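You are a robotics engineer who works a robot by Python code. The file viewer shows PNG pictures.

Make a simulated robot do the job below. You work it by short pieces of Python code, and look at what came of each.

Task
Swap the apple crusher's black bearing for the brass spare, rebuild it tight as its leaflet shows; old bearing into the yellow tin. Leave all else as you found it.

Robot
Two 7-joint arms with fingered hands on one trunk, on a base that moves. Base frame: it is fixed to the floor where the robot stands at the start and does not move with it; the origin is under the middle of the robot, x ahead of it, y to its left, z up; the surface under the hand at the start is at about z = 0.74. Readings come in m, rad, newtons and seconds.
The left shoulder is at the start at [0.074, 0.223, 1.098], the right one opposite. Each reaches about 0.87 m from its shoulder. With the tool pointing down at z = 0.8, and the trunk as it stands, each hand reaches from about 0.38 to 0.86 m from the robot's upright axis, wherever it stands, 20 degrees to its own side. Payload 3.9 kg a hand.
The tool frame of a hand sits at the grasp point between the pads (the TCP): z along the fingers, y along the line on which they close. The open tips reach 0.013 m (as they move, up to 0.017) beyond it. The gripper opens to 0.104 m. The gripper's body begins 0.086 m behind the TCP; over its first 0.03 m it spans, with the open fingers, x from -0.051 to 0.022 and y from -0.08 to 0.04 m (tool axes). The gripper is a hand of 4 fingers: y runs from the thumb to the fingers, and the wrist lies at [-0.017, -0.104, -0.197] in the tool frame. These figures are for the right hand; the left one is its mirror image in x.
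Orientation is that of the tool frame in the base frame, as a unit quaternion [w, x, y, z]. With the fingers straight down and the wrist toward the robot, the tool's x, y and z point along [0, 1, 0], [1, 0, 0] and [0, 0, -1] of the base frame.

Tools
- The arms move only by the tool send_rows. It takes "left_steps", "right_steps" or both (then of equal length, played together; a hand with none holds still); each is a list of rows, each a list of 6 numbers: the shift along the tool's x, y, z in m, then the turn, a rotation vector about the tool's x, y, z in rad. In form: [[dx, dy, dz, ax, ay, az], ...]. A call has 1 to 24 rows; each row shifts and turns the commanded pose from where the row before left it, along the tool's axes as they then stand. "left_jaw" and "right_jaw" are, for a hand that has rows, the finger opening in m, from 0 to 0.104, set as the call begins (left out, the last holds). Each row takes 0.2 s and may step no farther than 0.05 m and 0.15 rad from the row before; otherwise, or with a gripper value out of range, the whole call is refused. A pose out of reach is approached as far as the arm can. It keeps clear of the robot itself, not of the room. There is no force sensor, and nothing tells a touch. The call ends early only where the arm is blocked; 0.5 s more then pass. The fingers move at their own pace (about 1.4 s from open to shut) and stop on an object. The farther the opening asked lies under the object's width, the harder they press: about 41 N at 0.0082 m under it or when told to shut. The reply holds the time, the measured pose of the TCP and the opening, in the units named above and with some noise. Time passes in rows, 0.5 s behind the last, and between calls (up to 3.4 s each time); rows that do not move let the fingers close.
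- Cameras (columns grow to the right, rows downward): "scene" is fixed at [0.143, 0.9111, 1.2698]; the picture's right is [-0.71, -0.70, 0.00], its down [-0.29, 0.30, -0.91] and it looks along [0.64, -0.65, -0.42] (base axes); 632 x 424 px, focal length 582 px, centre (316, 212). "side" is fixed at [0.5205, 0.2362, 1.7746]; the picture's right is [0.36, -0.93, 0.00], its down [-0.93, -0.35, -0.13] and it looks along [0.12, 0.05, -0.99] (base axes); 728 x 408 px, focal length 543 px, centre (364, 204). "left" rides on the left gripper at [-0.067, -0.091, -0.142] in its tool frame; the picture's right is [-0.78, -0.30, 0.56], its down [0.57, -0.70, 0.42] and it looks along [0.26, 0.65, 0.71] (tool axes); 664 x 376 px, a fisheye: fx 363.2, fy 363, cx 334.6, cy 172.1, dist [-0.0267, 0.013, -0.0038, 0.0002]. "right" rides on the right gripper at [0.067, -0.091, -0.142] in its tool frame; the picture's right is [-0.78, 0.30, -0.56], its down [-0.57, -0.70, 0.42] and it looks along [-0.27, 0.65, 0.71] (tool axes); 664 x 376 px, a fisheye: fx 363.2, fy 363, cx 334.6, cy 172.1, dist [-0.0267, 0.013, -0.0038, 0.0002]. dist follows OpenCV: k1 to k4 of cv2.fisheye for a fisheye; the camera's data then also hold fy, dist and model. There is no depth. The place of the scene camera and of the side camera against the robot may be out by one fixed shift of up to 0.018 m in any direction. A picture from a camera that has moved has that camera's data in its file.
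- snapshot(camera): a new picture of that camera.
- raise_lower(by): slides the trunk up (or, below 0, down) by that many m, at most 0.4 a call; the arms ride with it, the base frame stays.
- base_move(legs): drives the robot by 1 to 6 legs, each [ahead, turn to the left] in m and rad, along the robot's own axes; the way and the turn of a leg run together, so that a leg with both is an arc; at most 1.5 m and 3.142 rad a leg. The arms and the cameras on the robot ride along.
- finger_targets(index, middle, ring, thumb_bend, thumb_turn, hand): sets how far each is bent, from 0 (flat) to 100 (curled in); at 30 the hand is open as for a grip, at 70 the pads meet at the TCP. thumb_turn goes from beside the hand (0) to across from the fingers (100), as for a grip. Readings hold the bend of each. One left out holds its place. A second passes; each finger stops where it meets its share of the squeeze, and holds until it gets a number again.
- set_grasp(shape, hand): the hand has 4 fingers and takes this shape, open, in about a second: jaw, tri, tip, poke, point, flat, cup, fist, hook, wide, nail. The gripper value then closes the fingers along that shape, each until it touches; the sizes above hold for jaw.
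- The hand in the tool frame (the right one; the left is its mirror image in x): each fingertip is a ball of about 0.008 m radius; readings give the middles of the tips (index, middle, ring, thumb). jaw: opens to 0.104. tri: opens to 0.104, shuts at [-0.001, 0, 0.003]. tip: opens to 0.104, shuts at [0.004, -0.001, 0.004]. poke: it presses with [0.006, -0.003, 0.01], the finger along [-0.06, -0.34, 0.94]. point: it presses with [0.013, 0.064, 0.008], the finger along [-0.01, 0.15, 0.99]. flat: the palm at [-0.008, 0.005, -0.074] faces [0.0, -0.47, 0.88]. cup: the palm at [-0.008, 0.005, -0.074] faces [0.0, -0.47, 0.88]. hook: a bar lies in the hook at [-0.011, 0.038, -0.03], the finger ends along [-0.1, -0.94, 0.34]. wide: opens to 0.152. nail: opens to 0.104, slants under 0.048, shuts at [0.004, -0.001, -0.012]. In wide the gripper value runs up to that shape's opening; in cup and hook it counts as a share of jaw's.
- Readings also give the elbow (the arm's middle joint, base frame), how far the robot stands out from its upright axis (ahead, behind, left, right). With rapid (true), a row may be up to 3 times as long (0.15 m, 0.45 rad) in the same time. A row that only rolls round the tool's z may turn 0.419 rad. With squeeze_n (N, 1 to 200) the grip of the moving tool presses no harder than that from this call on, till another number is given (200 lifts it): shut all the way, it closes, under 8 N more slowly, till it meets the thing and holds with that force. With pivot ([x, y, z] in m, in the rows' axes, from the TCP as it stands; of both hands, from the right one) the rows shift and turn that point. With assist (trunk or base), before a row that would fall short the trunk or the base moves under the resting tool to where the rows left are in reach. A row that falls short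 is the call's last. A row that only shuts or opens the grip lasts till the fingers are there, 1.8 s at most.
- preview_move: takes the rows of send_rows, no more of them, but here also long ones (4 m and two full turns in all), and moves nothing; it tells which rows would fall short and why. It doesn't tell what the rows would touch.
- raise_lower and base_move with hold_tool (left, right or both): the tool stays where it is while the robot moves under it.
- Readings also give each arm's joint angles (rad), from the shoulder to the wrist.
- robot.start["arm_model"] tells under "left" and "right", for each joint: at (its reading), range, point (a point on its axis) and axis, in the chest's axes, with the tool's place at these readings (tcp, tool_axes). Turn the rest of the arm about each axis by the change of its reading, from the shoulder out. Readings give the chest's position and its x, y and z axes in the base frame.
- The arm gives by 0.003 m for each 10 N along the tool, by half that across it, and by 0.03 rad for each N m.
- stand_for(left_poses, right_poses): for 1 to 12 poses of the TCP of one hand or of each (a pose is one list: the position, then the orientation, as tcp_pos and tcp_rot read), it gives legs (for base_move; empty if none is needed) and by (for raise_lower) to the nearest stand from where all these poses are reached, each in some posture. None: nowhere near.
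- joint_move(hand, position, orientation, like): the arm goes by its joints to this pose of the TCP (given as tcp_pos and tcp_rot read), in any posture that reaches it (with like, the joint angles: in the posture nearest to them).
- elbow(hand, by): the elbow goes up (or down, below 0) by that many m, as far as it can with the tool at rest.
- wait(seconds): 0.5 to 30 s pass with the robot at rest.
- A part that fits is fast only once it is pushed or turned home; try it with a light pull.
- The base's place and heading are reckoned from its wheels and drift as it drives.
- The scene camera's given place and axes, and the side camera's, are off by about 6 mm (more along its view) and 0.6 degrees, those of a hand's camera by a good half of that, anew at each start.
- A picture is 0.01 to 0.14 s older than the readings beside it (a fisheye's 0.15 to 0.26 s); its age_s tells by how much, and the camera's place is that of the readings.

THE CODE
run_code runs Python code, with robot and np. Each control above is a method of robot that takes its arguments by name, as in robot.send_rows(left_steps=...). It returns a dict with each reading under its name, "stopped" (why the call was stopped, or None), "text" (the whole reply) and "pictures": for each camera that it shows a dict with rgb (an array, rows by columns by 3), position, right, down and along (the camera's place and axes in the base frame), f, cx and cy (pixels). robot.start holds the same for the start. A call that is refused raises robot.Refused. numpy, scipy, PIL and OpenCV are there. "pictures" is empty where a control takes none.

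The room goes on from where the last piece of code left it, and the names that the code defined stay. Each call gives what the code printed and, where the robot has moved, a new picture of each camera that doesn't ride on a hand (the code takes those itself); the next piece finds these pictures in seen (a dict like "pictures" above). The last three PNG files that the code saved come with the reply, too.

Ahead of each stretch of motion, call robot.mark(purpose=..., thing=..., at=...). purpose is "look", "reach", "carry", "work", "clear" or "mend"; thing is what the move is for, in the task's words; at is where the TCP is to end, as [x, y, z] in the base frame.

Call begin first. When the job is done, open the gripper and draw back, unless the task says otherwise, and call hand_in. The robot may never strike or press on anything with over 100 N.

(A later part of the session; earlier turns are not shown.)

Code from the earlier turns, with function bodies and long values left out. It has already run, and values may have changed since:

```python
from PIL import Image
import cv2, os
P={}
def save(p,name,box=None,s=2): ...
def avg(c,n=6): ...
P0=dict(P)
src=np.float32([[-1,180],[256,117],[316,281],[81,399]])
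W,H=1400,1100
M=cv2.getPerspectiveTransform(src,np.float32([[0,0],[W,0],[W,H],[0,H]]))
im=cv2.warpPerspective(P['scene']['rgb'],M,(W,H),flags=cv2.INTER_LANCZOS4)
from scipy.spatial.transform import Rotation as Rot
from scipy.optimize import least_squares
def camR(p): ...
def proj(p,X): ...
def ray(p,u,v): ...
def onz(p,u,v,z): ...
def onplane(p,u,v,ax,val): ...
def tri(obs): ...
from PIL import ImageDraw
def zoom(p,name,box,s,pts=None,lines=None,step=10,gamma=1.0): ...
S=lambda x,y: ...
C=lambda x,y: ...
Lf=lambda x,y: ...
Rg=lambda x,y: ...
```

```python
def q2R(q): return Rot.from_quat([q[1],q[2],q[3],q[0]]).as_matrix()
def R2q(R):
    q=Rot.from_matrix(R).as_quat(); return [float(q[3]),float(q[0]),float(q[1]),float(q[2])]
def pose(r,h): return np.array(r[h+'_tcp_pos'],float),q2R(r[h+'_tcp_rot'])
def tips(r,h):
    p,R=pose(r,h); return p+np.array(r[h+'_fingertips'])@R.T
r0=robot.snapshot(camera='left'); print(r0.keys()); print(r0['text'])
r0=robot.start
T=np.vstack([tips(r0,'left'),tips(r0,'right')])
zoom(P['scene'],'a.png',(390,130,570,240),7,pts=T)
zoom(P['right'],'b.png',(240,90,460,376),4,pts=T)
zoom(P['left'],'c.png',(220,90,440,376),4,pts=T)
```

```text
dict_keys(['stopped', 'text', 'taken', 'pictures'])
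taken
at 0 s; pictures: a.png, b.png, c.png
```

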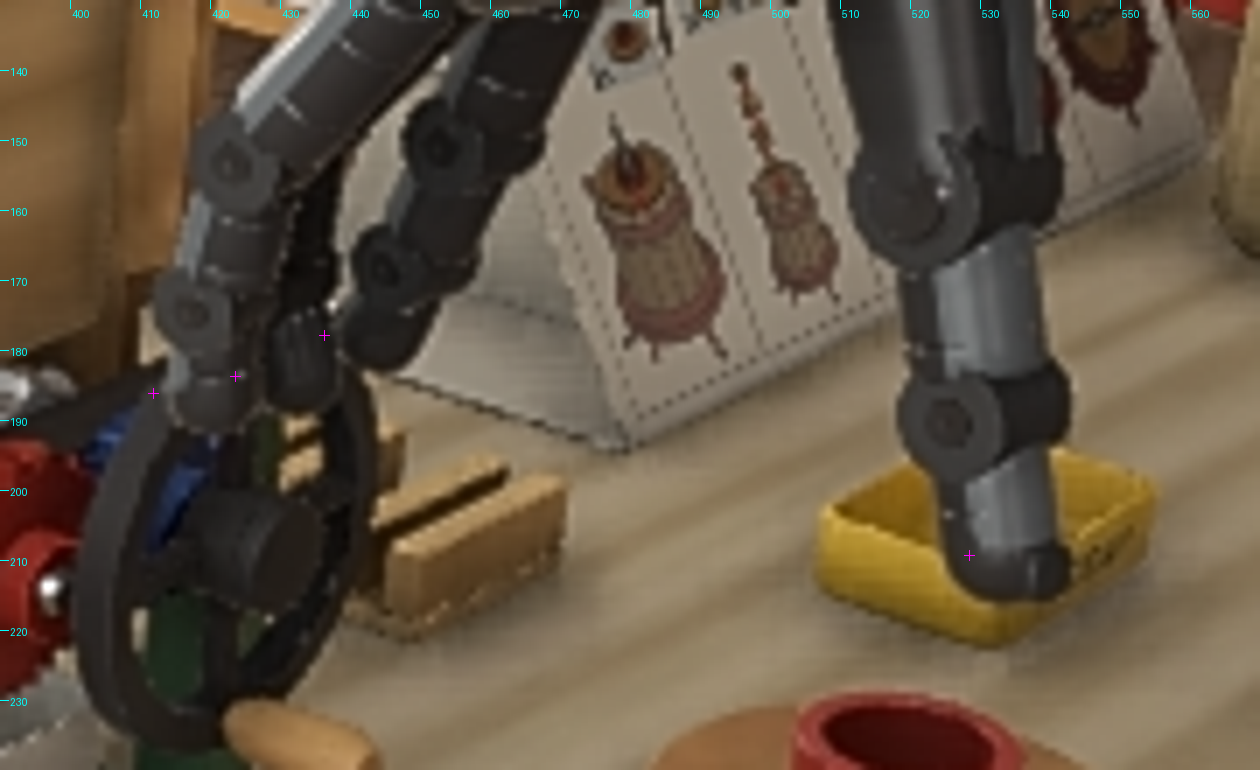

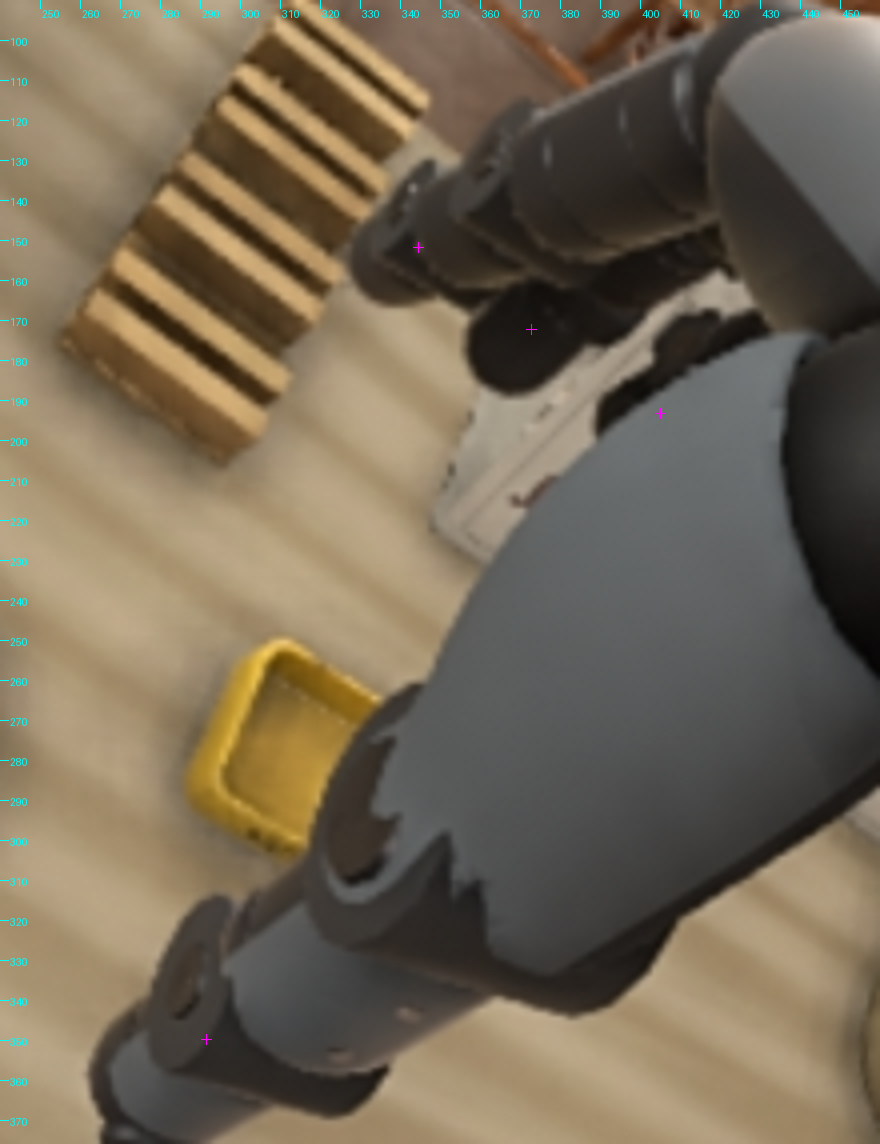

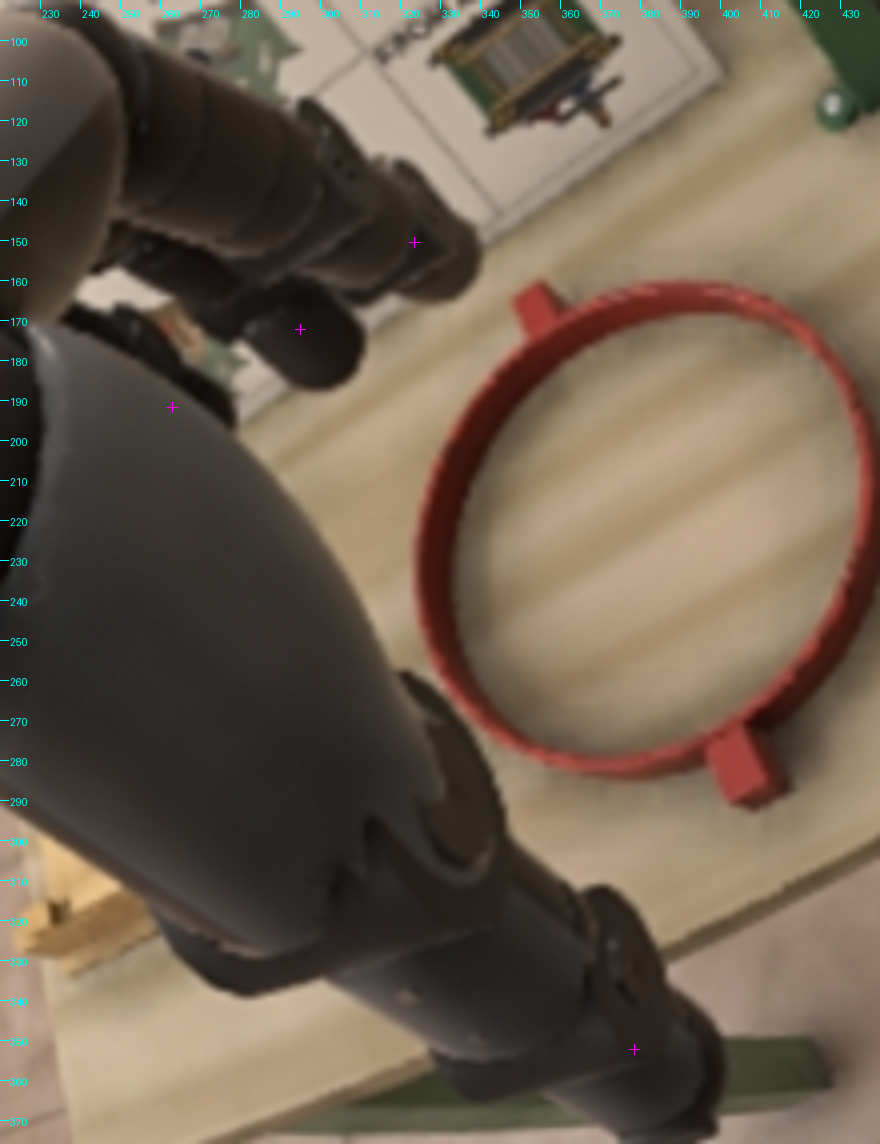

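```python
zoom(P['side'],'a.png',(365,70,545,260),7)
zoom(P['scene'],'b.png',(285,100,475,295),7)
zoom(P['left'],'c.png',(330,0,664,300),4)
```

```text
at 0 s; pictures: a.png, b.png, c.png
```

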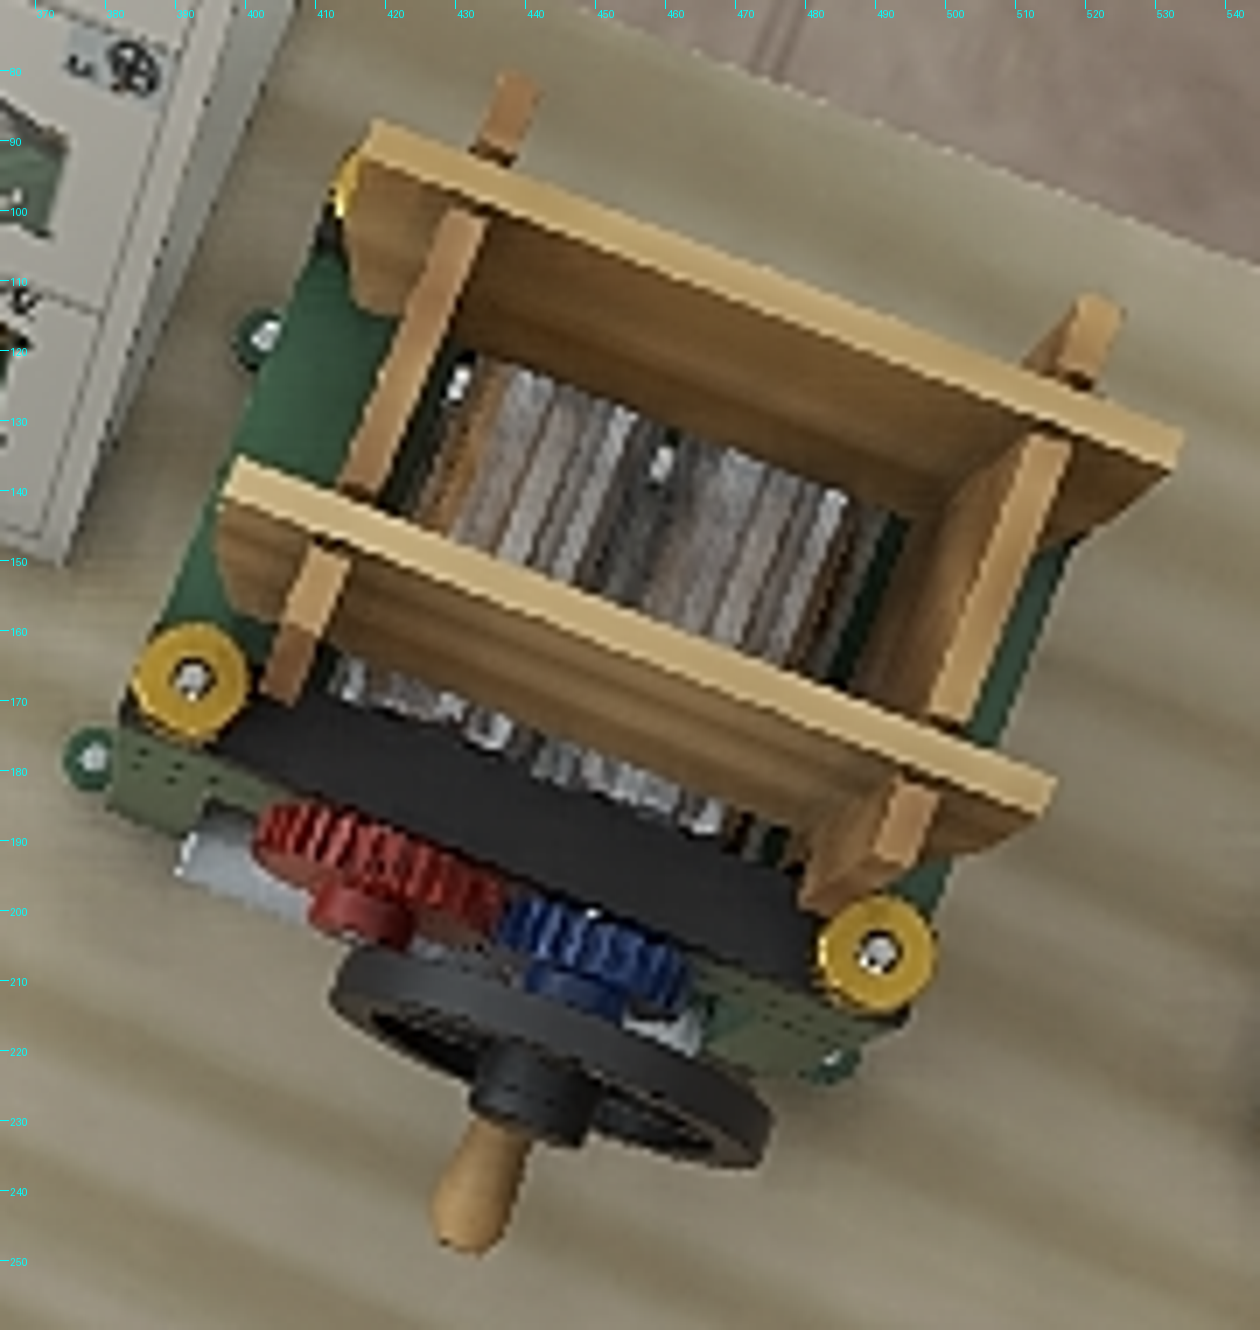

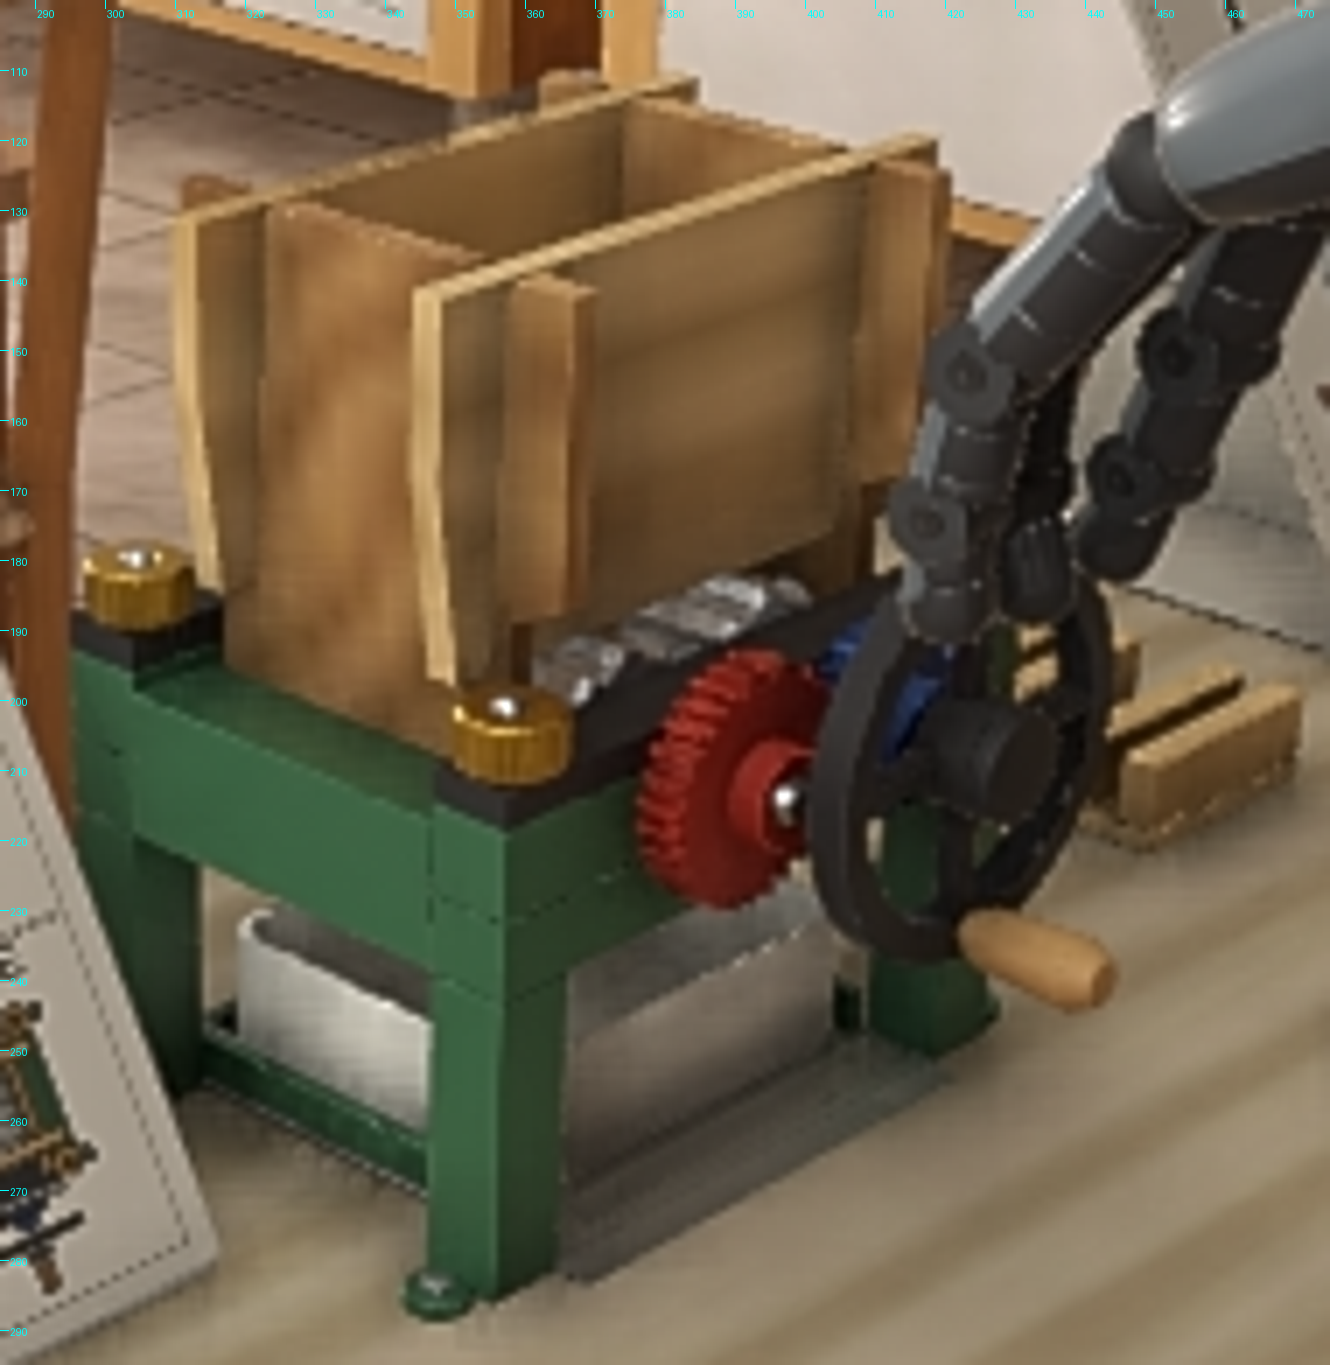

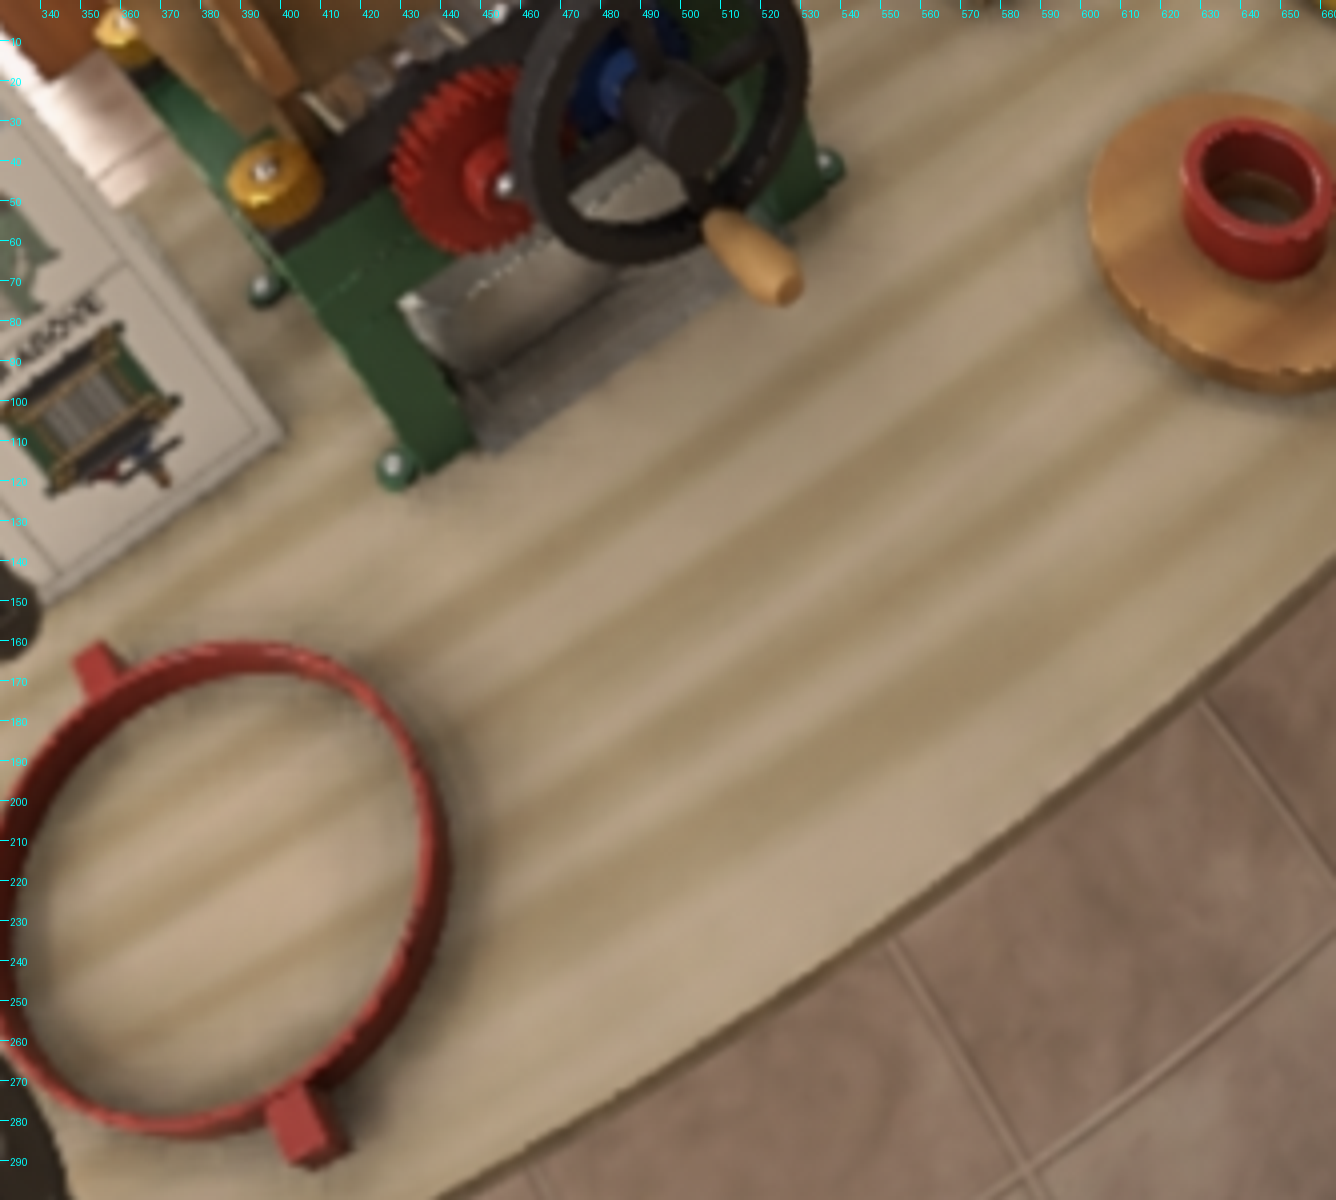

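```python
zoom(P['side'],'a.png',(230,130,560,360),4,step=20)
zoom(P['scene'],'b.png',(260,180,610,410),4,step=20)
zoom(P['right'],'c.png',(0,0,360,340),3.6,step=20)
```

```text
at 0 s; pictures: a.png, b.png, c.png
```

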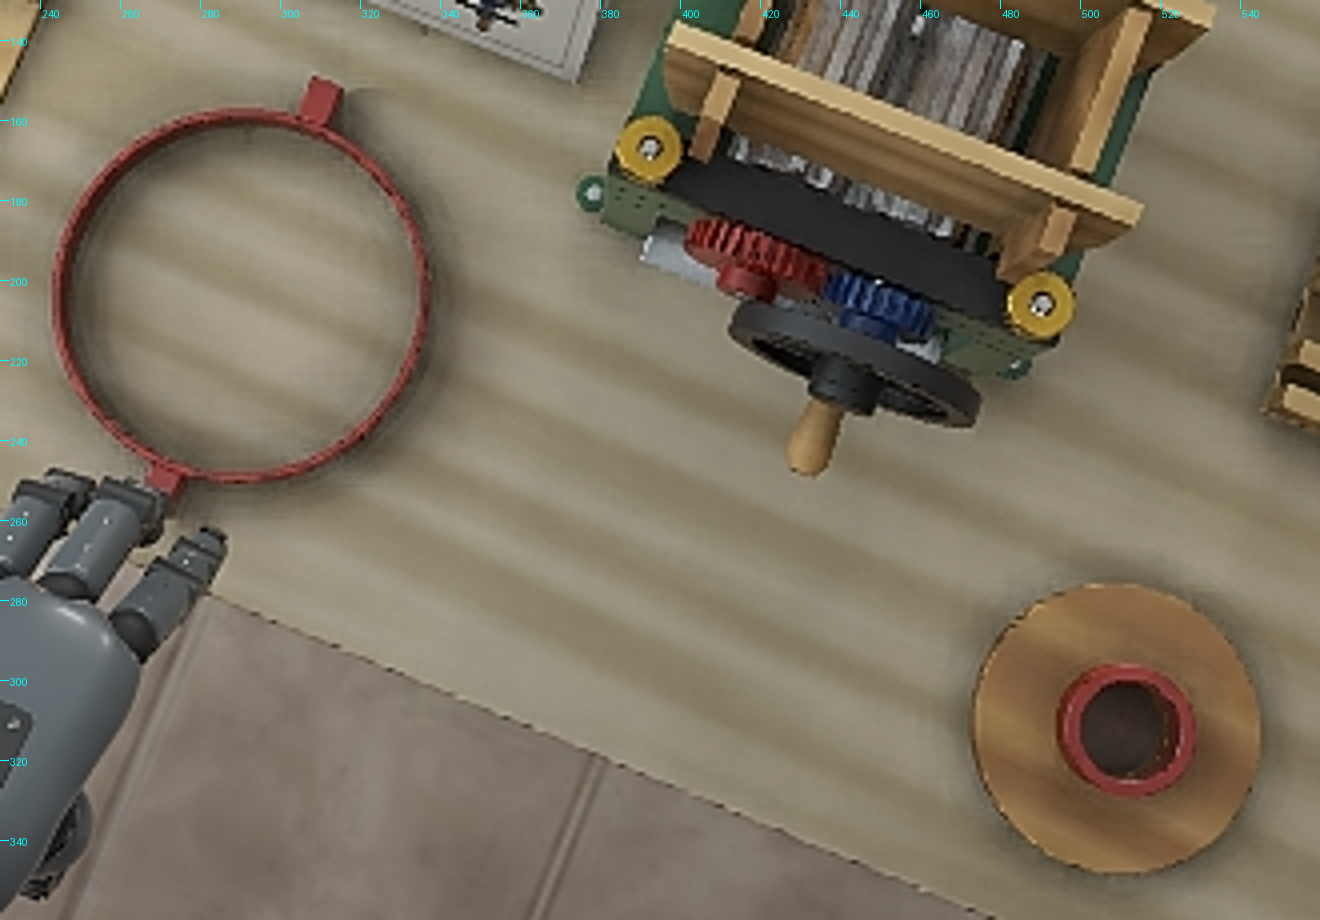

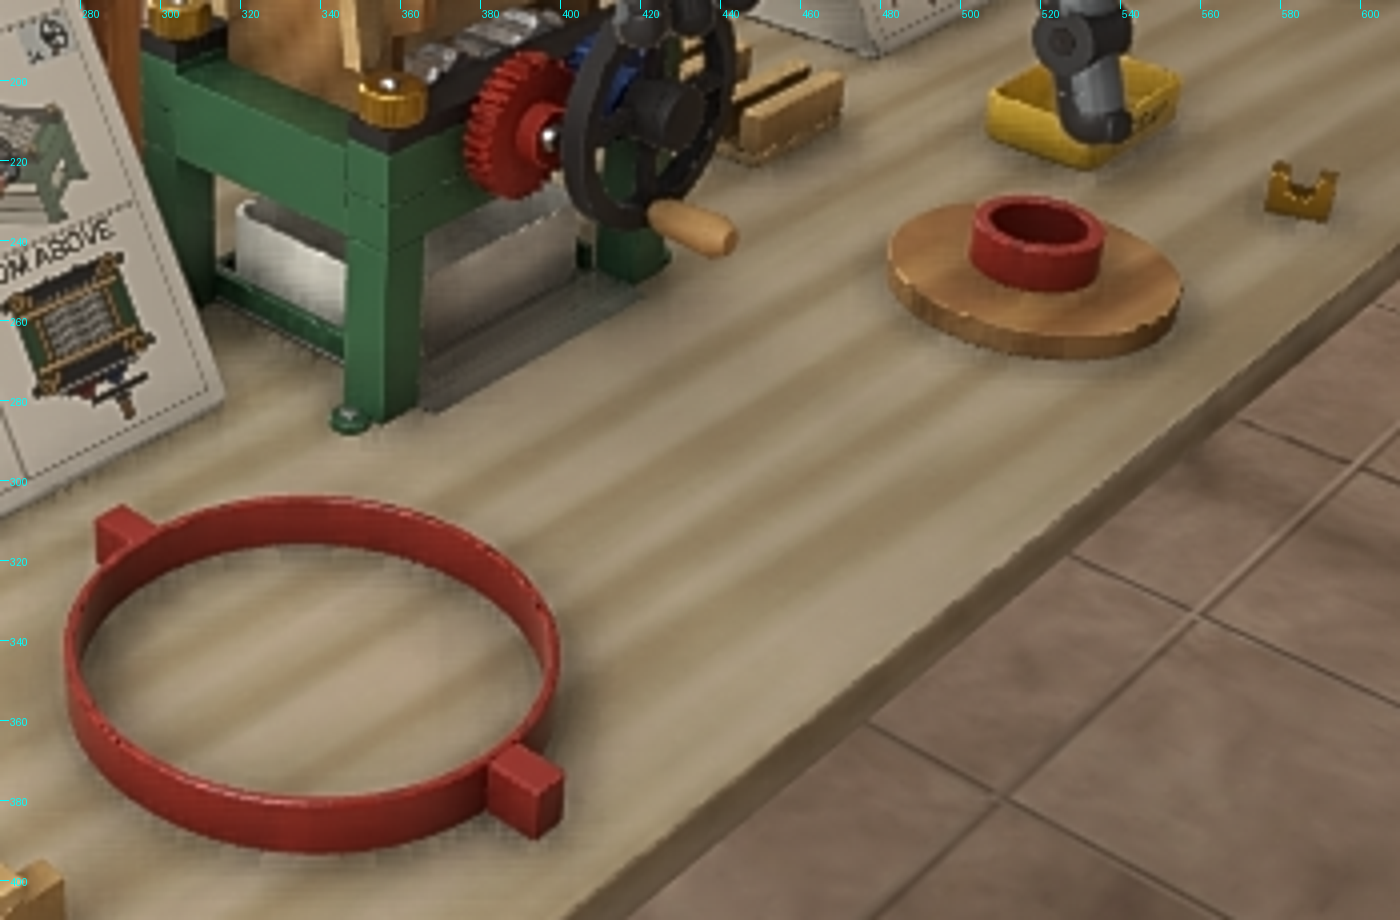

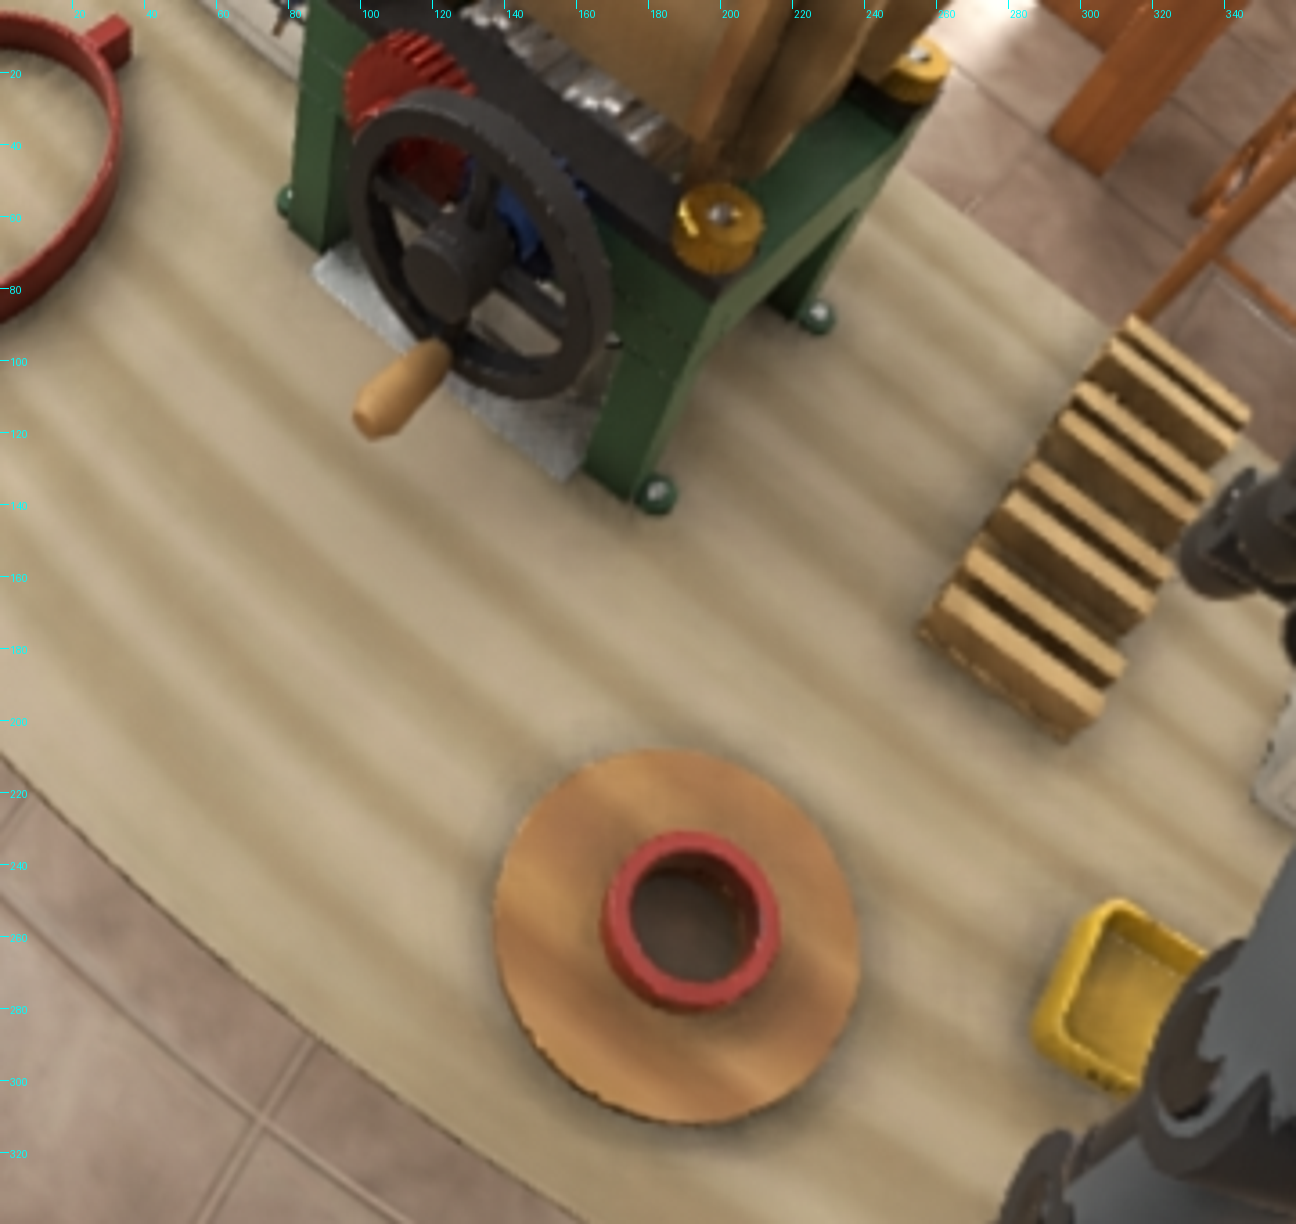

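```python
ps=[robot.snapshot(camera='right')['pictures']['right'] for i in range(4)]
print([ (p['position'],p['along']) for p in ps])
V={'side0':('side',P0['side'],0),'scene0':('scene',P0['scene'],0),'left0':('left',P0['left'],0),'right0':('right',P0['right'],0)}
OBS=[]
def ob(name,*lst):
    for l in lst: OBS.append((name,l[0],l[1],l[2],l[3] if len(l)>3 else 0.6))
s7=lambda x,y:('side0',365+x/7,70+y/7); c7=lambda x,y:('scene0',285+x/7,100+y/7); l4=lambda x,y:('left0',330+x/4,y/4)
s4=lambda x,y:('side0',230+x/4,130+y/4); c4=lambda x,y:('scene0',260+x/4,180+y/4); r3=lambda x,y:('right0',x/3.6,y/3.6); r6=lambda x,y:('right0',60+x/6,y/6)
ob('nutFL',s7(192,679),c7(510,711),l4(268,174))
ob('nutFR',s7(877,953),r6(841,358))
ob('nutBL',c7(138,562),l4(123,25))
ob('nutBR',r6(1172,94))
ob('boltFL',s7(93,759),c7(437,1285),l4(394,465))
ob('boltFR',s7(830,1056),l4(825,163),r6(735,820))
ob('boltBL',s7(264,336),l4(263,287))
ob('boltBR',r6(1003,520))
ob('handle',s7(466,1232),c7(1101,981),l4(787,289),r6(250,708))
ob('hubW',c7(1018,768),l4(700,132),r6(366,466))
ob('fbL',s7(232,476),c7(427,291)); ob('fbR',s7(1048,797),c7(926,139)); ob('bbL',s7(368,139),c7(186,218)); ob('bbR',s7(1177,448),c7(686,80))
ob('hubD',s4(1127,729),c4(1038,222),l4(1258,179),r3(692,917))
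ob('lugB',s4(327,82),c4(108,512),l4(87,649),r3(122,25))
ob('lugF',c4(552,784),l4(317,1157))
ob('plateL',s7(178,876),c7(585,1284),l4(492,457),r6(160,458))
ob('plateR',c7(955,1075),r6(578,803))
ob('leafR',s4(575,80),c4(225,402),l4(285,435))
ob('rack0L',('side0',460+368/4,110+475/4),c7(1128,762),r3(947,599))
ob('rack0R',('side0',460+527/4,110+540/4),c7(1290,688),r3(1101,706))
ob('rack7L',('side0',460+508/4,110+80/4),r3(1130,321))
ob('rack7R',('side0',460+667/4,110+143/4),r3(1246,416))
KN={}
T0=tips(r0,'left')
CAMS=['side','scene','left','right']
def corr(p,c,e=None):
    q=dict(p); R=camR(p); R2=R@Rot.from_rotvec(c[3:6]).as_matrix(); pos=np.asarray(p['position'])+R@c[:3]
    if e is not None:
        Rz=Rot.from_rotvec([0,0,e[2]]).as_matrix(); R2=Rz@R2; pos=Rz@(pos-[.75,.17,0])+[.75+e[0],.17+e[1],0]
    q['position']=pos; q['right'],q['down'],q['along']=R2.T; return q
for nm,(i,u,v) in dict(ti=(0,420.3,186.5),tm=(1,433,183.5),tr=(2,444.5,177.5)).items():
    KN[nm]=T0[i]+[0,0,-.001]; ob(nm,('scene0',u,v,2.0))
PT={}; CC={c:np.zeros(6) for c in CAMS}; CONS=[]
def BA(verbose=True):
    names=sorted({o[0] for o in OBS}-set(KN))
    hv=[k for k in V if V[k][0] in('left','right')]
    for n in names:
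        if n not in PT:
            oo=[(V[o[1]][1],o[2],o[3]) for o in OBS if o[0]==n]
            PT[n]=tri(oo)[0] if len(oo)>1 else onz(*oo[0],0.8)
    x0=np.concatenate([CC[c] for c in CAMS]+[np.zeros(3)]+[np.zeros(6*len(hv))]+[PT[n] for n in names])
    byv={k:[o for o in OBS if o[1]==k] for k in V}
    def unpack(x):
        cc={c:x[6*i:6*i+6] for i,c in enumerate(CAMS)}; e=x[24:27]; vn={k:x[27+6*i:33+6*i] for i,k in enumerate(hv)}
        pt=dict(zip(names,x[27+6*len(hv):].reshape(-1,3))); pt.update(KN); return cc,e,vn,pt
    def res(x,det=False):
        cc,e,vn,pt=unpack(x); r=[]; D=[]
        for k,(c,p,ep) in V.items():
            if not byv[k]: continue
            q=corr(p,cc[c]+(vn[k] if k in vn else 0),e if (k in vn and ep!=EPOCH) else None)
            uv=proj(q,np.array([pt[o[0]] for o in byv[k]]))-np.array([o[2:4] for o in byv[k]])
            r.append((uv/np.array([o[4] for o in byv[k]])[:,None]).ravel()); D+= [(o[0],k,w.round(1)) for o,w in zip(byv[k],uv)]
        if det: return D
        for c in CAMS:
            r.append(cc[c]/(np.array([.012,.012,.014,.01,.01,.01]) if c in('side','scene') else np.array([.002,.002,.003,.005,.005,.005])))
        r.append(e/np.array([.01,.01,.01]))
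        for k in hv: r.append(vn[k]/np.array([.0005]*3+[.0015]*3))
        for f in CONS: r.append(np.atleast_1d(f(pt)))
        return np.concatenate(r)
    s=least_squares(res,x0,loss='soft_l1',f_scale=2,x_scale=1e-3)
    cc,e,vn,pt=unpack(s.x); CC.update(cc); PT.update(pt)
    global VN,EE; VN=vn; EE=e
    if verbose:
        print('cost',s.cost,'e',e); [print(c,CC[c]) for c in CAMS]
        print([d for d in res(s.x,True) if np.abs(d[2]).max()>1.2])
        for n in names: print(n,PT[n])
EPOCH=0
def rect(pt,a):
    FL,FR,BL,BR=[pt[a+k] for k in('FL','FR','BL','BR')]
    u=(FL-FR); w=(BL-FL)
    return np.r_[(FL+BR-FR-BL),FL[2]-FR[2],FL[2]-BL[2],u@w/np.linalg.norm(u)]/0.0003
def same(pt):
    a=sum(pt['nut'+k] for k in('FL','FR','BL','BR'))/4; b=sum(pt['bolt'+k] for k in('FL','FR','BL','BR'))/4
    return np.r_[(a-b)[:2],pt['fbL'][2]-pt['fbR'][2],pt['fbL'][2]-pt['bbR'][2],pt['bbL'][2]-pt['fbR'][2],pt['plateL'][2]-pt['plateR'][2],pt['lugF'][2]-pt['lugB'][2],pt['rack0L'][2]-pt['rack7R'][2],pt['rack0L'][2]-pt['rack0R'][2],pt['rack0L'][2]-pt['rack7L'][2]]/0.0004
CONS[:]=[lambda pt:rect(pt,'nut'),lambda pt:rect(pt,'bolt'),same]
BA()
```

```text
[(array([0.4096, 0.0124, 1.1874]), array([ 0.6489, -0.265 , -0.7131])), (array([0.4096, 0.0124, 1.1874]), array([ 0.6489, -0.265 , -0.7131])), (array([0.4096, 0.0124, 1.1874]), array([ 0.6489, -0.265 , -0.7131])), (array([0.4096, 0.0124, 1.1874]), array([ 0.6489, -0.265 , -0.7131]))]
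cost 79.81401835905886 e [-0. -0.  0.]
side [-0.0128  0.0028  0.0056  0.0016 -0.0032  0.0057]
scene [-0.0073 -0.0004 -0.0209 -0.0053 -0.0059  0.0018]
left [-0.0017 -0.0004  0.001  -0.0015 -0.0032  0.0001]
right [ 0.0008 -0.0004  0.0022 -0.0047  0.0008  0.0021]
[('rack0L', 'scene0', array([1.8, 0. ])), ('ti', 'scene0', array([22. , -9.8])), ('tm', 'scene0', array([-2.9, -1. ])), ('tr', 'scene0', array([-25.8,   7.4]))]
bbL [0.7995 0.2728 0.9905]
bbR [0.7951 0.0909 0.9904]
boltBL [0.8248 0.2879 0.7481]
boltBR [0.8192 0.0748 0.7481]
boltFL [0.6967 0.2912 0.7481]
boltFR [0.6911 0.0779 0.7481]
fbL [0.7206 0.2746 0.9905]
fbR [0.7154 0.0929 0.9904]
handle [0.6025 0.1594 0.8158]
hubD [ 0.5466 -0.019   0.7785]
hubW [0.6301 0.1589 0.8645]
leafR [0.7461 0.3184 0.745 ]
lugB [0.7012 0.427  0.7617]
lugF [0.4823 0.4296 0.7616]
nutBL [0.824  0.2675 0.8944]
nutBR [0.82   0.0954 0.8944]
nutFL [0.6961 0.2705 0.8943]
nutFR [0.692  0.0985 0.8944]
plateL [0.6768 0.2586 0.7425]
plateR [0.6728 0.1109 0.7426]
rack0L [ 0.7163 -0.0409  0.7721]
rack0R [ 0.7139 -0.1179  0.7721]
rack7L [ 0.9175 -0.0459  0.7721]
rack7R [ 0.9146 -0.1234  0.7721]
at 0 s; pictures: none, as the robot has not moved
```

```python
KN['ti'],KN['tr']=KN['tr'],KN['ti']; PT.pop('ti');PT.pop('tr')
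BA()
def cam(k):
    c,p,ep=V[k]; return corr(p,CC[c]+VN.get(k,0),EE if (k in VN and ep!=EPOCH) else None)
sd=cam('side0'); sc=cam('scene0')
for n,uv in dict(edge1=(282,279),edge2=(478,359),corner=(104,204),back1=(412,58),back2=(668,158),tinA=(596,288),tinB=(649,309),spare=(590,375),basefront=(372,385)).items():
    print(n,onz(sd,*uv,0.74 if n!='basefront' else 0.25))
AM=robot.start['arm_model']
def fk(h,q,full=False):
    m=AM[h]; R=np.eye(3); t=np.zeros(3); ax=[];pt=[]
    for i in range(7):
        a=np.array(m['axis'][i]); a=a/np.linalg.norm(a); p=np.array(m['point'][i])
        ax.append(R@a); pt.append(R@p+t)
        d=q[i]-m['at'][i]; K=np.array([[0,-a[2],a[1]],[a[2],0,-a[0]],[-a[1],a[0],0]]); Ri=np.eye(3)+np.sin(d)*K+(1-np.cos(d))*K@K
        t=R@(p-Ri@p)+t; R=R@Ri
    Pp=R@np.array(m['tcp'])+t; Rt=R@np.array(m['tool_axes']).T
    return (Pp,Rt,np.array(ax),np.array(pt)) if full else (Pp,Rt)
def ik(h,p,R,q0,chest,it=60):
    lo,hi=np.array(AM[h]['range']).T; q=np.array(q0,float); p=np.array(p)-chest
    for k in range(it):
        Pp,Rt,ax,pt=fk(h,q,True); e=np.r_[p-Pp,0.3*Rot.from_matrix(R@Rt.T).as_rotvec()]
        if np.linalg.norm(e)<3e-4 and k>3: break
        J=np.vstack([np.cross(ax,Pp-pt).T,0.3*ax.T]); w=np.ones(7)
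        for rep in range(3):
            Jw=J*w; Ji=Jw.T@np.linalg.inv(Jw@Jw.T+1e-4*np.eye(6)); dq=w*(Ji@e)
            g=-0.08*(((q-(lo+hi)/2)/((hi-lo)/2))**5); dq+=w*((np.eye(7)-Ji@Jw)@g)*(k<it-10)
            bad=((q+dq>hi)|(q+dq<lo))&(w>0)&((hi-q<1e-3)|(q-lo<1e-3))
            if not bad.any(): break
            w[bad]=0
        m=np.abs(dq).max(); q=np.clip(q+dq*min(1,.3/max(m,1e-9)),lo,hi)
    return q,np.linalg.norm(e)
R0=np.array([[0,1,0],[1,0,0],[0,0,-1.]])
def Rz(a): return Rot.from_rotvec([0,0,np.radians(a)]).as_matrix()
def Ry(a): return Rot.from_rotvec([0,np.radians(a),0]).as_matrix()
def Rx(a): return Rot.from_rotvec([np.radians(a),0,0]).as_matrix()
def yawrange(h,p,chest,y0=0,tilt=0):
    q0,e=ik(h,p,Rz(y0)@Ry(tilt)@R0,r0[h+'_joint angles'],chest,150)
    if e>1e-3: return None
    out=[]
    for sg in(-1,1):
        q=q0; y=y0
        while abs(y)<300:
            q2,e=ik(h,p,Rz(y+sg*10)@Ry(tilt)@R0,q,chest)
            if e>1e-3: break
            q=q2;y+=sg*10
        out.append(y)
    return out
import time; t=time.time()
for bx,by,cz in [(0,0,1.097),(0.15,0.15,1.097),(0.15,0.15,1.25),(0.2,0.18,1.35)]:
    print(bx,by,cz,[(h[0],n,yawrange(h,PT['nut'+n],np.array([bx,by,cz]))) for h in('left','right') for n in('FL','FR','BL','BR')])
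print(time.time()-t)
```

```text
cost 29.09798355870317 e [-0. -0. -0.]
side [-0.0128  0.0019  0.0057  0.0018 -0.0031  0.0058]
scene [-0.0085 -0.0018 -0.0199 -0.0062 -0.0055  0.0018]
left [-0.0021 -0.0008  0.0016 -0.0009 -0.0036  0.0001]
right [ 0.0009 -0.0009  0.0026 -0.0041  0.0009  0.0027]
[('rack0L', 'scene0', array([1.8, 0. ])), ('tm', 'scene0', array([-2. , -0.4])), ('tr', 'scene0', array([-1.3, -0.2]))]
bbL [0.8004 0.273  0.9907]
bbR [0.7961 0.0912 0.9906]
boltBL [0.8258 0.2881 0.7485]
boltBR [0.8202 0.075  0.7485]
boltFL [0.6977 0.2914 0.7485]
boltFR [0.6921 0.0782 0.7485]
fbL [0.7215 0.2749 0.9907]
fbR [0.7164 0.0932 0.9906]
handle [0.6035 0.1597 0.8161]
hubD [ 0.5476 -0.0187  0.7787]
hubW [0.631  0.1592 0.8647]
leafR [0.747  0.3186 0.7454]
lugB [0.7022 0.4272 0.7622]
lugF [0.4834 0.4298 0.7621]
nutBL [0.825  0.2677 0.8946]
nutBR [0.821  0.0956 0.8947]
nutFL [0.697  0.2707 0.8946]
nutFR [0.6929 0.0987 0.8946]
plateL [0.6778 0.2588 0.7428]
plateR [0.6737 0.1112 0.7429]
rack0L [ 0.7172 -0.0406  0.7722]
rack0R [ 0.7149 -0.1176  0.7723]
rack7L [ 0.9186 -0.0457  0.7722]
rack7R [ 0.9156 -0.1231  0.7722]
edge1 [0.4563 0.3943 0.74  ]
edge2 [0.4476 0.0029 0.74  ]
corner [0.4685 0.7662 0.74  ]
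back1 [0.9499 0.3137 0.74  ]
back2 [ 0.9328 -0.2173  0.74  ]
tinA [ 0.6471 -0.1614  0.74  ]
tinB [ 0.6448 -0.265   0.74  ]
spare [ 0.4928 -0.1981  0.74  ]
basefront [0.2505 0.1316 0.25  ]
0 0 1.097 [('l', 'FL', [-90, 110]), ('l', 'FR', [-100, 90]), ('l', 'BL', [-10, 40]), ('l', 'BR', [-20, 20]), ('r', 'FL', None), ('r', 'FR', [-40, 30]), ('r', 'BL', None), ('r', 'BR', None)]
0.15 0.15 1.097 [('l', 'FL', [-230, 140]), ('l', 'FR', [-230, 120]), ('l', 'BL', [-110, 110]), ('l', 'BR', [-100, 70]), ('r', 'FL', [-90, 50]), ('r', 'FR', [-300, 40]), ('r', 'BL', [-40, 30]), ('r', 'BR', [-90, 30])]
0.15 0.15 1.25 [('l', 'FL', [-230, 100]), ('l', 'FR', [-170, 70]), ('l', 'BL', [-100, 90]), ('l', 'BR', [-80, 50]), ('r', 'FL', [-80, 50]), ('r', 'FR', [-300, 40]), ('r', 'BL', [-20, 30]), ('r', 'BR', [-80, 30])]
0.2 0.18 1.35 [('l', 'FL', [-240, 110]), ('l', 'FR', [-160, 100]), ('l', 'BL', [-100, 90]), ('l', 'BR', [-90, 40]), ('r', 'FL', [-90, 60]), ('r', 'FR', [-300, 130]), ('r', 'BL', [-40, 30]), ('r', 'BR', [-90, 30])]
4.307053804397583
at 0 s; pictures: none, as the robot has not moved
```

```python
print('leaf top R',tri([(sd,160+1270/5,95/5),(sc,256,116.5)]))
print('leaf bot L',onz(sc,81,399,0.743),'top L', onplane(sc,-1,180,2,1.0))
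print('leaf back R',onz(sd,160+1247/5,315/5,0.743))
print('cider leaf', onz(sd,460+707/4,110+558/4,0.743), onz(sd,460+832/4,110+195/4,0.743), onplane(sc,420+78/5,40+152/5,1,-0.213))
for n,a,b in [('cr1',(100+590/5,70+225/5),(70+672/6,330+175/6)),('cr2',(100+437/5,70+545/5),(70+1030/6,330+490/6))]:
    print(n,tri([(sd,*a),(sc,*b)]))
rng=np.random.default_rng(0)
def sols(h,p,R,chest,n=24):
    lo,hi=np.array(AM[h]['range']).T; out=[]
    for i in range(n):
        q,e=ik(h,p,R,lo+(hi-lo)*(0.15+0.7*rng.random(7)),chest,120)
        if e<1e-3 and all(np.abs(q-o).max()>0.6 for o in out): out.append(q)
    return out
def yawr(h,p,chest,q0,y0=0,tilt=0,lim=360):
    out=[]
    for sg in(-1,1):
        q=q0; y=y0
        while abs(y-y0)<lim:
            q2,e=ik(h,p,Rz(y+sg*10)@Ry(tilt)@R0,q,chest)
            if e>1e-3: break
            q=q2;y+=sg*10
        out.append(y)
    return out
for ch in [np.array([0.2,0.18,1.097]),np.array([0.2,0.18,1.25])]:
  for h,n in [('right','FR'),('right','BR'),('left','FL'),('left','BL')]:
    for q in sols(h,PT['nut'+n],R0,ch,16):
        print(ch[2],h,n,q.round(2),'elbow',(fk(h,q,True)[3][3]+ch).round(2),yawr(h,PT['nut'+n],ch,q))
```

```text
leaf top R (array([0.8949, 0.314 , 1.0061]), [[0.2, 0.5], [-0.4, -0.1]])
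leaf bot L [0.7619 0.7339 0.743 ] top L [0.92   0.7229 1.    ]
leaf back R [0.9371 0.3148 0.743 ]
cider leaf [ 0.7421 -0.2105  0.743 ] [ 0.9302 -0.2163  0.743 ] [ 0.8884 -0.213   1.0078]
cr1 (array([0.7014, 0.6169, 0.7738]), [[-0.0, -0.1], [0.2, 0.2]])
cr2 (array([0.5678, 0.6222, 0.7759]), [[-0.0, -0.2], [0.3, 0.2]])
1.097 right FR [ 0.85  0.95 -0.66  2.13 -2.35  1.62 -2.08] elbow [ 0.48 -0.24  1.01] [-310, 40]
1.097 right FR [ 2.12  1.14 -2.22  2.43  0.87 -0.95  1.96] elbow [ 0.48 -0.2   1.28] [-130, 250]
1.097 right FR [ 0.22 -0.37 -0.39  2.14 -0.53 -1.81  0.16] elbow [0.35 0.08 0.84] [-40, 250]
1.097 right FR [ 0.19 -0.4  -0.06  2.31  2.72  1.81  2.95] elbow [0.34 0.07 0.84] [0, 10]
1.097 right BR [ 0.72  0.45 -0.58  1.84  0.35 -1.66  0.83] elbow [ 0.49 -0.13  0.92] [-70, 150]
1.097 right BR [ 1.83  1.02 -1.94  1.97  1.03 -0.91  1.6 ] elbow [ 0.52 -0.18  1.22] [-140, 150]
1.097 right BR [ 1.97  0.94 -2.01  1.61 -1.7   0.78 -1.96] elbow [ 0.52 -0.15  1.25] [-130, 30]
1.097 right BR [ 0.81  0.59 -0.42  1.68 -2.6   1.59 -2.51] elbow [ 0.51 -0.16  0.96] [-130, 30]
1.097 right BR [ 0.61 -0.34 -0.04  1.69 -0.41 -1.64  0.16] elbow [0.44 0.07 0.89] [-70, 150]
1.097 left FL [ 0.44  0.4  -0.58  2.28  0.16 -1.9   0.83] elbow [0.42 0.49 0.86] [-250, 50]
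1.097 left FL [ 0.24 -0.33 -0.36  2.14 -0.49 -1.82  0.16] elbow [0.36 0.29 0.84] [-250, 50]
1.097 left FL [ 1.05  1.15 -1.16  2.41  0.74 -1.47  1.51] elbow [0.48 0.62 1.08] [-250, 130]
1.097 left FL [ 2.53  0.78 -2.51  2.06 -1.71  0.51 -1.45] elbow [0.45 0.44 1.36] [-40, 310]
1.097 left FL [ 0.2  -0.4  -0.02  2.31  2.73  1.8   2.92] elbow [0.35 0.29 0.84] [-10, 0]
1.097 left BL [ 1.6   1.05 -1.67  1.96  0.98 -1.05  1.49] elbow [0.52 0.56 1.17] [-150, 140]
1.097 left BL [ 0.62 -0.29 -0.06  1.69 -0.36 -1.65  0.19] elbow [0.44 0.3  0.88] [-150, 80]
1.097 left BL [ 1.87  0.98 -1.89  1.6  -1.76  0.85 -1.99] elbow [0.52 0.53 1.23] [-30, 130]
1.097 left BL [ 0.62 -0.39  0.31  1.83  2.73  1.63  2.93] elbow [0.44 0.28 0.89] [-10, 0]
1.097 left BL [ 1.2   0.94 -1.    1.63 -2.18  1.29 -2.2 ] elbow [0.53 0.57 1.08] [-30, 130]
1.25 right FR [-0.09 -0.17 -0.48  1.99 -0.43 -1.38  0.34] elbow [0.27 0.02 0.97] [-80, 250]
1.25 right FR [ 0.33  0.65 -0.9   2.12  0.08 -1.45  1.12] elbow [ 0.38 -0.19  1.03] [-80, 250]
1.25 right FR [ 1.07  1.03 -1.64  2.19  0.35 -1.22  1.77] elbow [ 0.49 -0.24  1.2 ] [-80, 250]
1.25 right FR [ 1.37  0.99 -1.64  2.   -2.43  1.09 -1.53] elbow [ 0.53 -0.21  1.27] [-360, 50]
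1.25 right BR [ 0.82  0.75 -1.15  1.73  0.44 -1.18  1.26] elbow [ 0.49 -0.19  1.12] [-120, 130]
1.25 right BR [ 0.38  0.05 -0.41  1.6  -0.11 -1.34  0.54] elbow [ 0.41 -0.04  0.99] [-120, 130]
1.25 right BR [ 0.59  0.52 -0.52  1.56 -2.77  1.28 -2.5 ] elbow [ 0.46 -0.15  1.06] [-110, 30]
1.25 right BR [ 2.    0.43 -2.53  1.44 -1.78  0.35 -1.42] elbow [ 0.56 -0.02  1.38] [-110, 30]
1.25 left FL [ 0.92  1.03 -1.49  2.19  0.33 -1.24  1.66] elbow [0.47 0.61 1.17] [-250, 90]
1.25 left FL [ 1.63  0.94 -1.92  1.98 -2.37  0.95 -1.36] elbow [0.54 0.54 1.32] [-130, 360]
1.25 left FL [-0.07 -0.15 -0.46  2.   -0.4  -1.39  0.33] elbow [0.28 0.35 0.97] [-250, 80]
1.25 left FL [ 1.68  0.94 -2.27  2.19  0.4  -0.95  2.21] elbow [0.54 0.54 1.33] [-360, 90]
1.25 left FL [ 0.95  1.02 -1.2   2.01 -2.53  1.22 -1.8 ] elbow [0.48 0.6  1.19] [-50, 360]
1.25 left BL [ 0.36 -0.17 -0.22  1.55 -0.28 -1.3   0.34] elbow [0.39 0.34 0.99] [-130, 120]
1.25 left BL [ 0.67  0.6  -0.63  1.54 -2.68  1.24 -2.41] elbow [0.48 0.53 1.08] [-30, 110]
1.25 left BL [ 1.13  0.84 -1.27  1.5  -2.34  1.   -2.04] elbow [0.53 0.55 1.2 ] [-30, 110]
1.25 left BL [ 1.74  0.74 -2.29  1.76  0.67 -0.65  2.05] elbow [0.56 0.49 1.33] [-120, 120]
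at 0 s; pictures: none, as the robot has not moved
```

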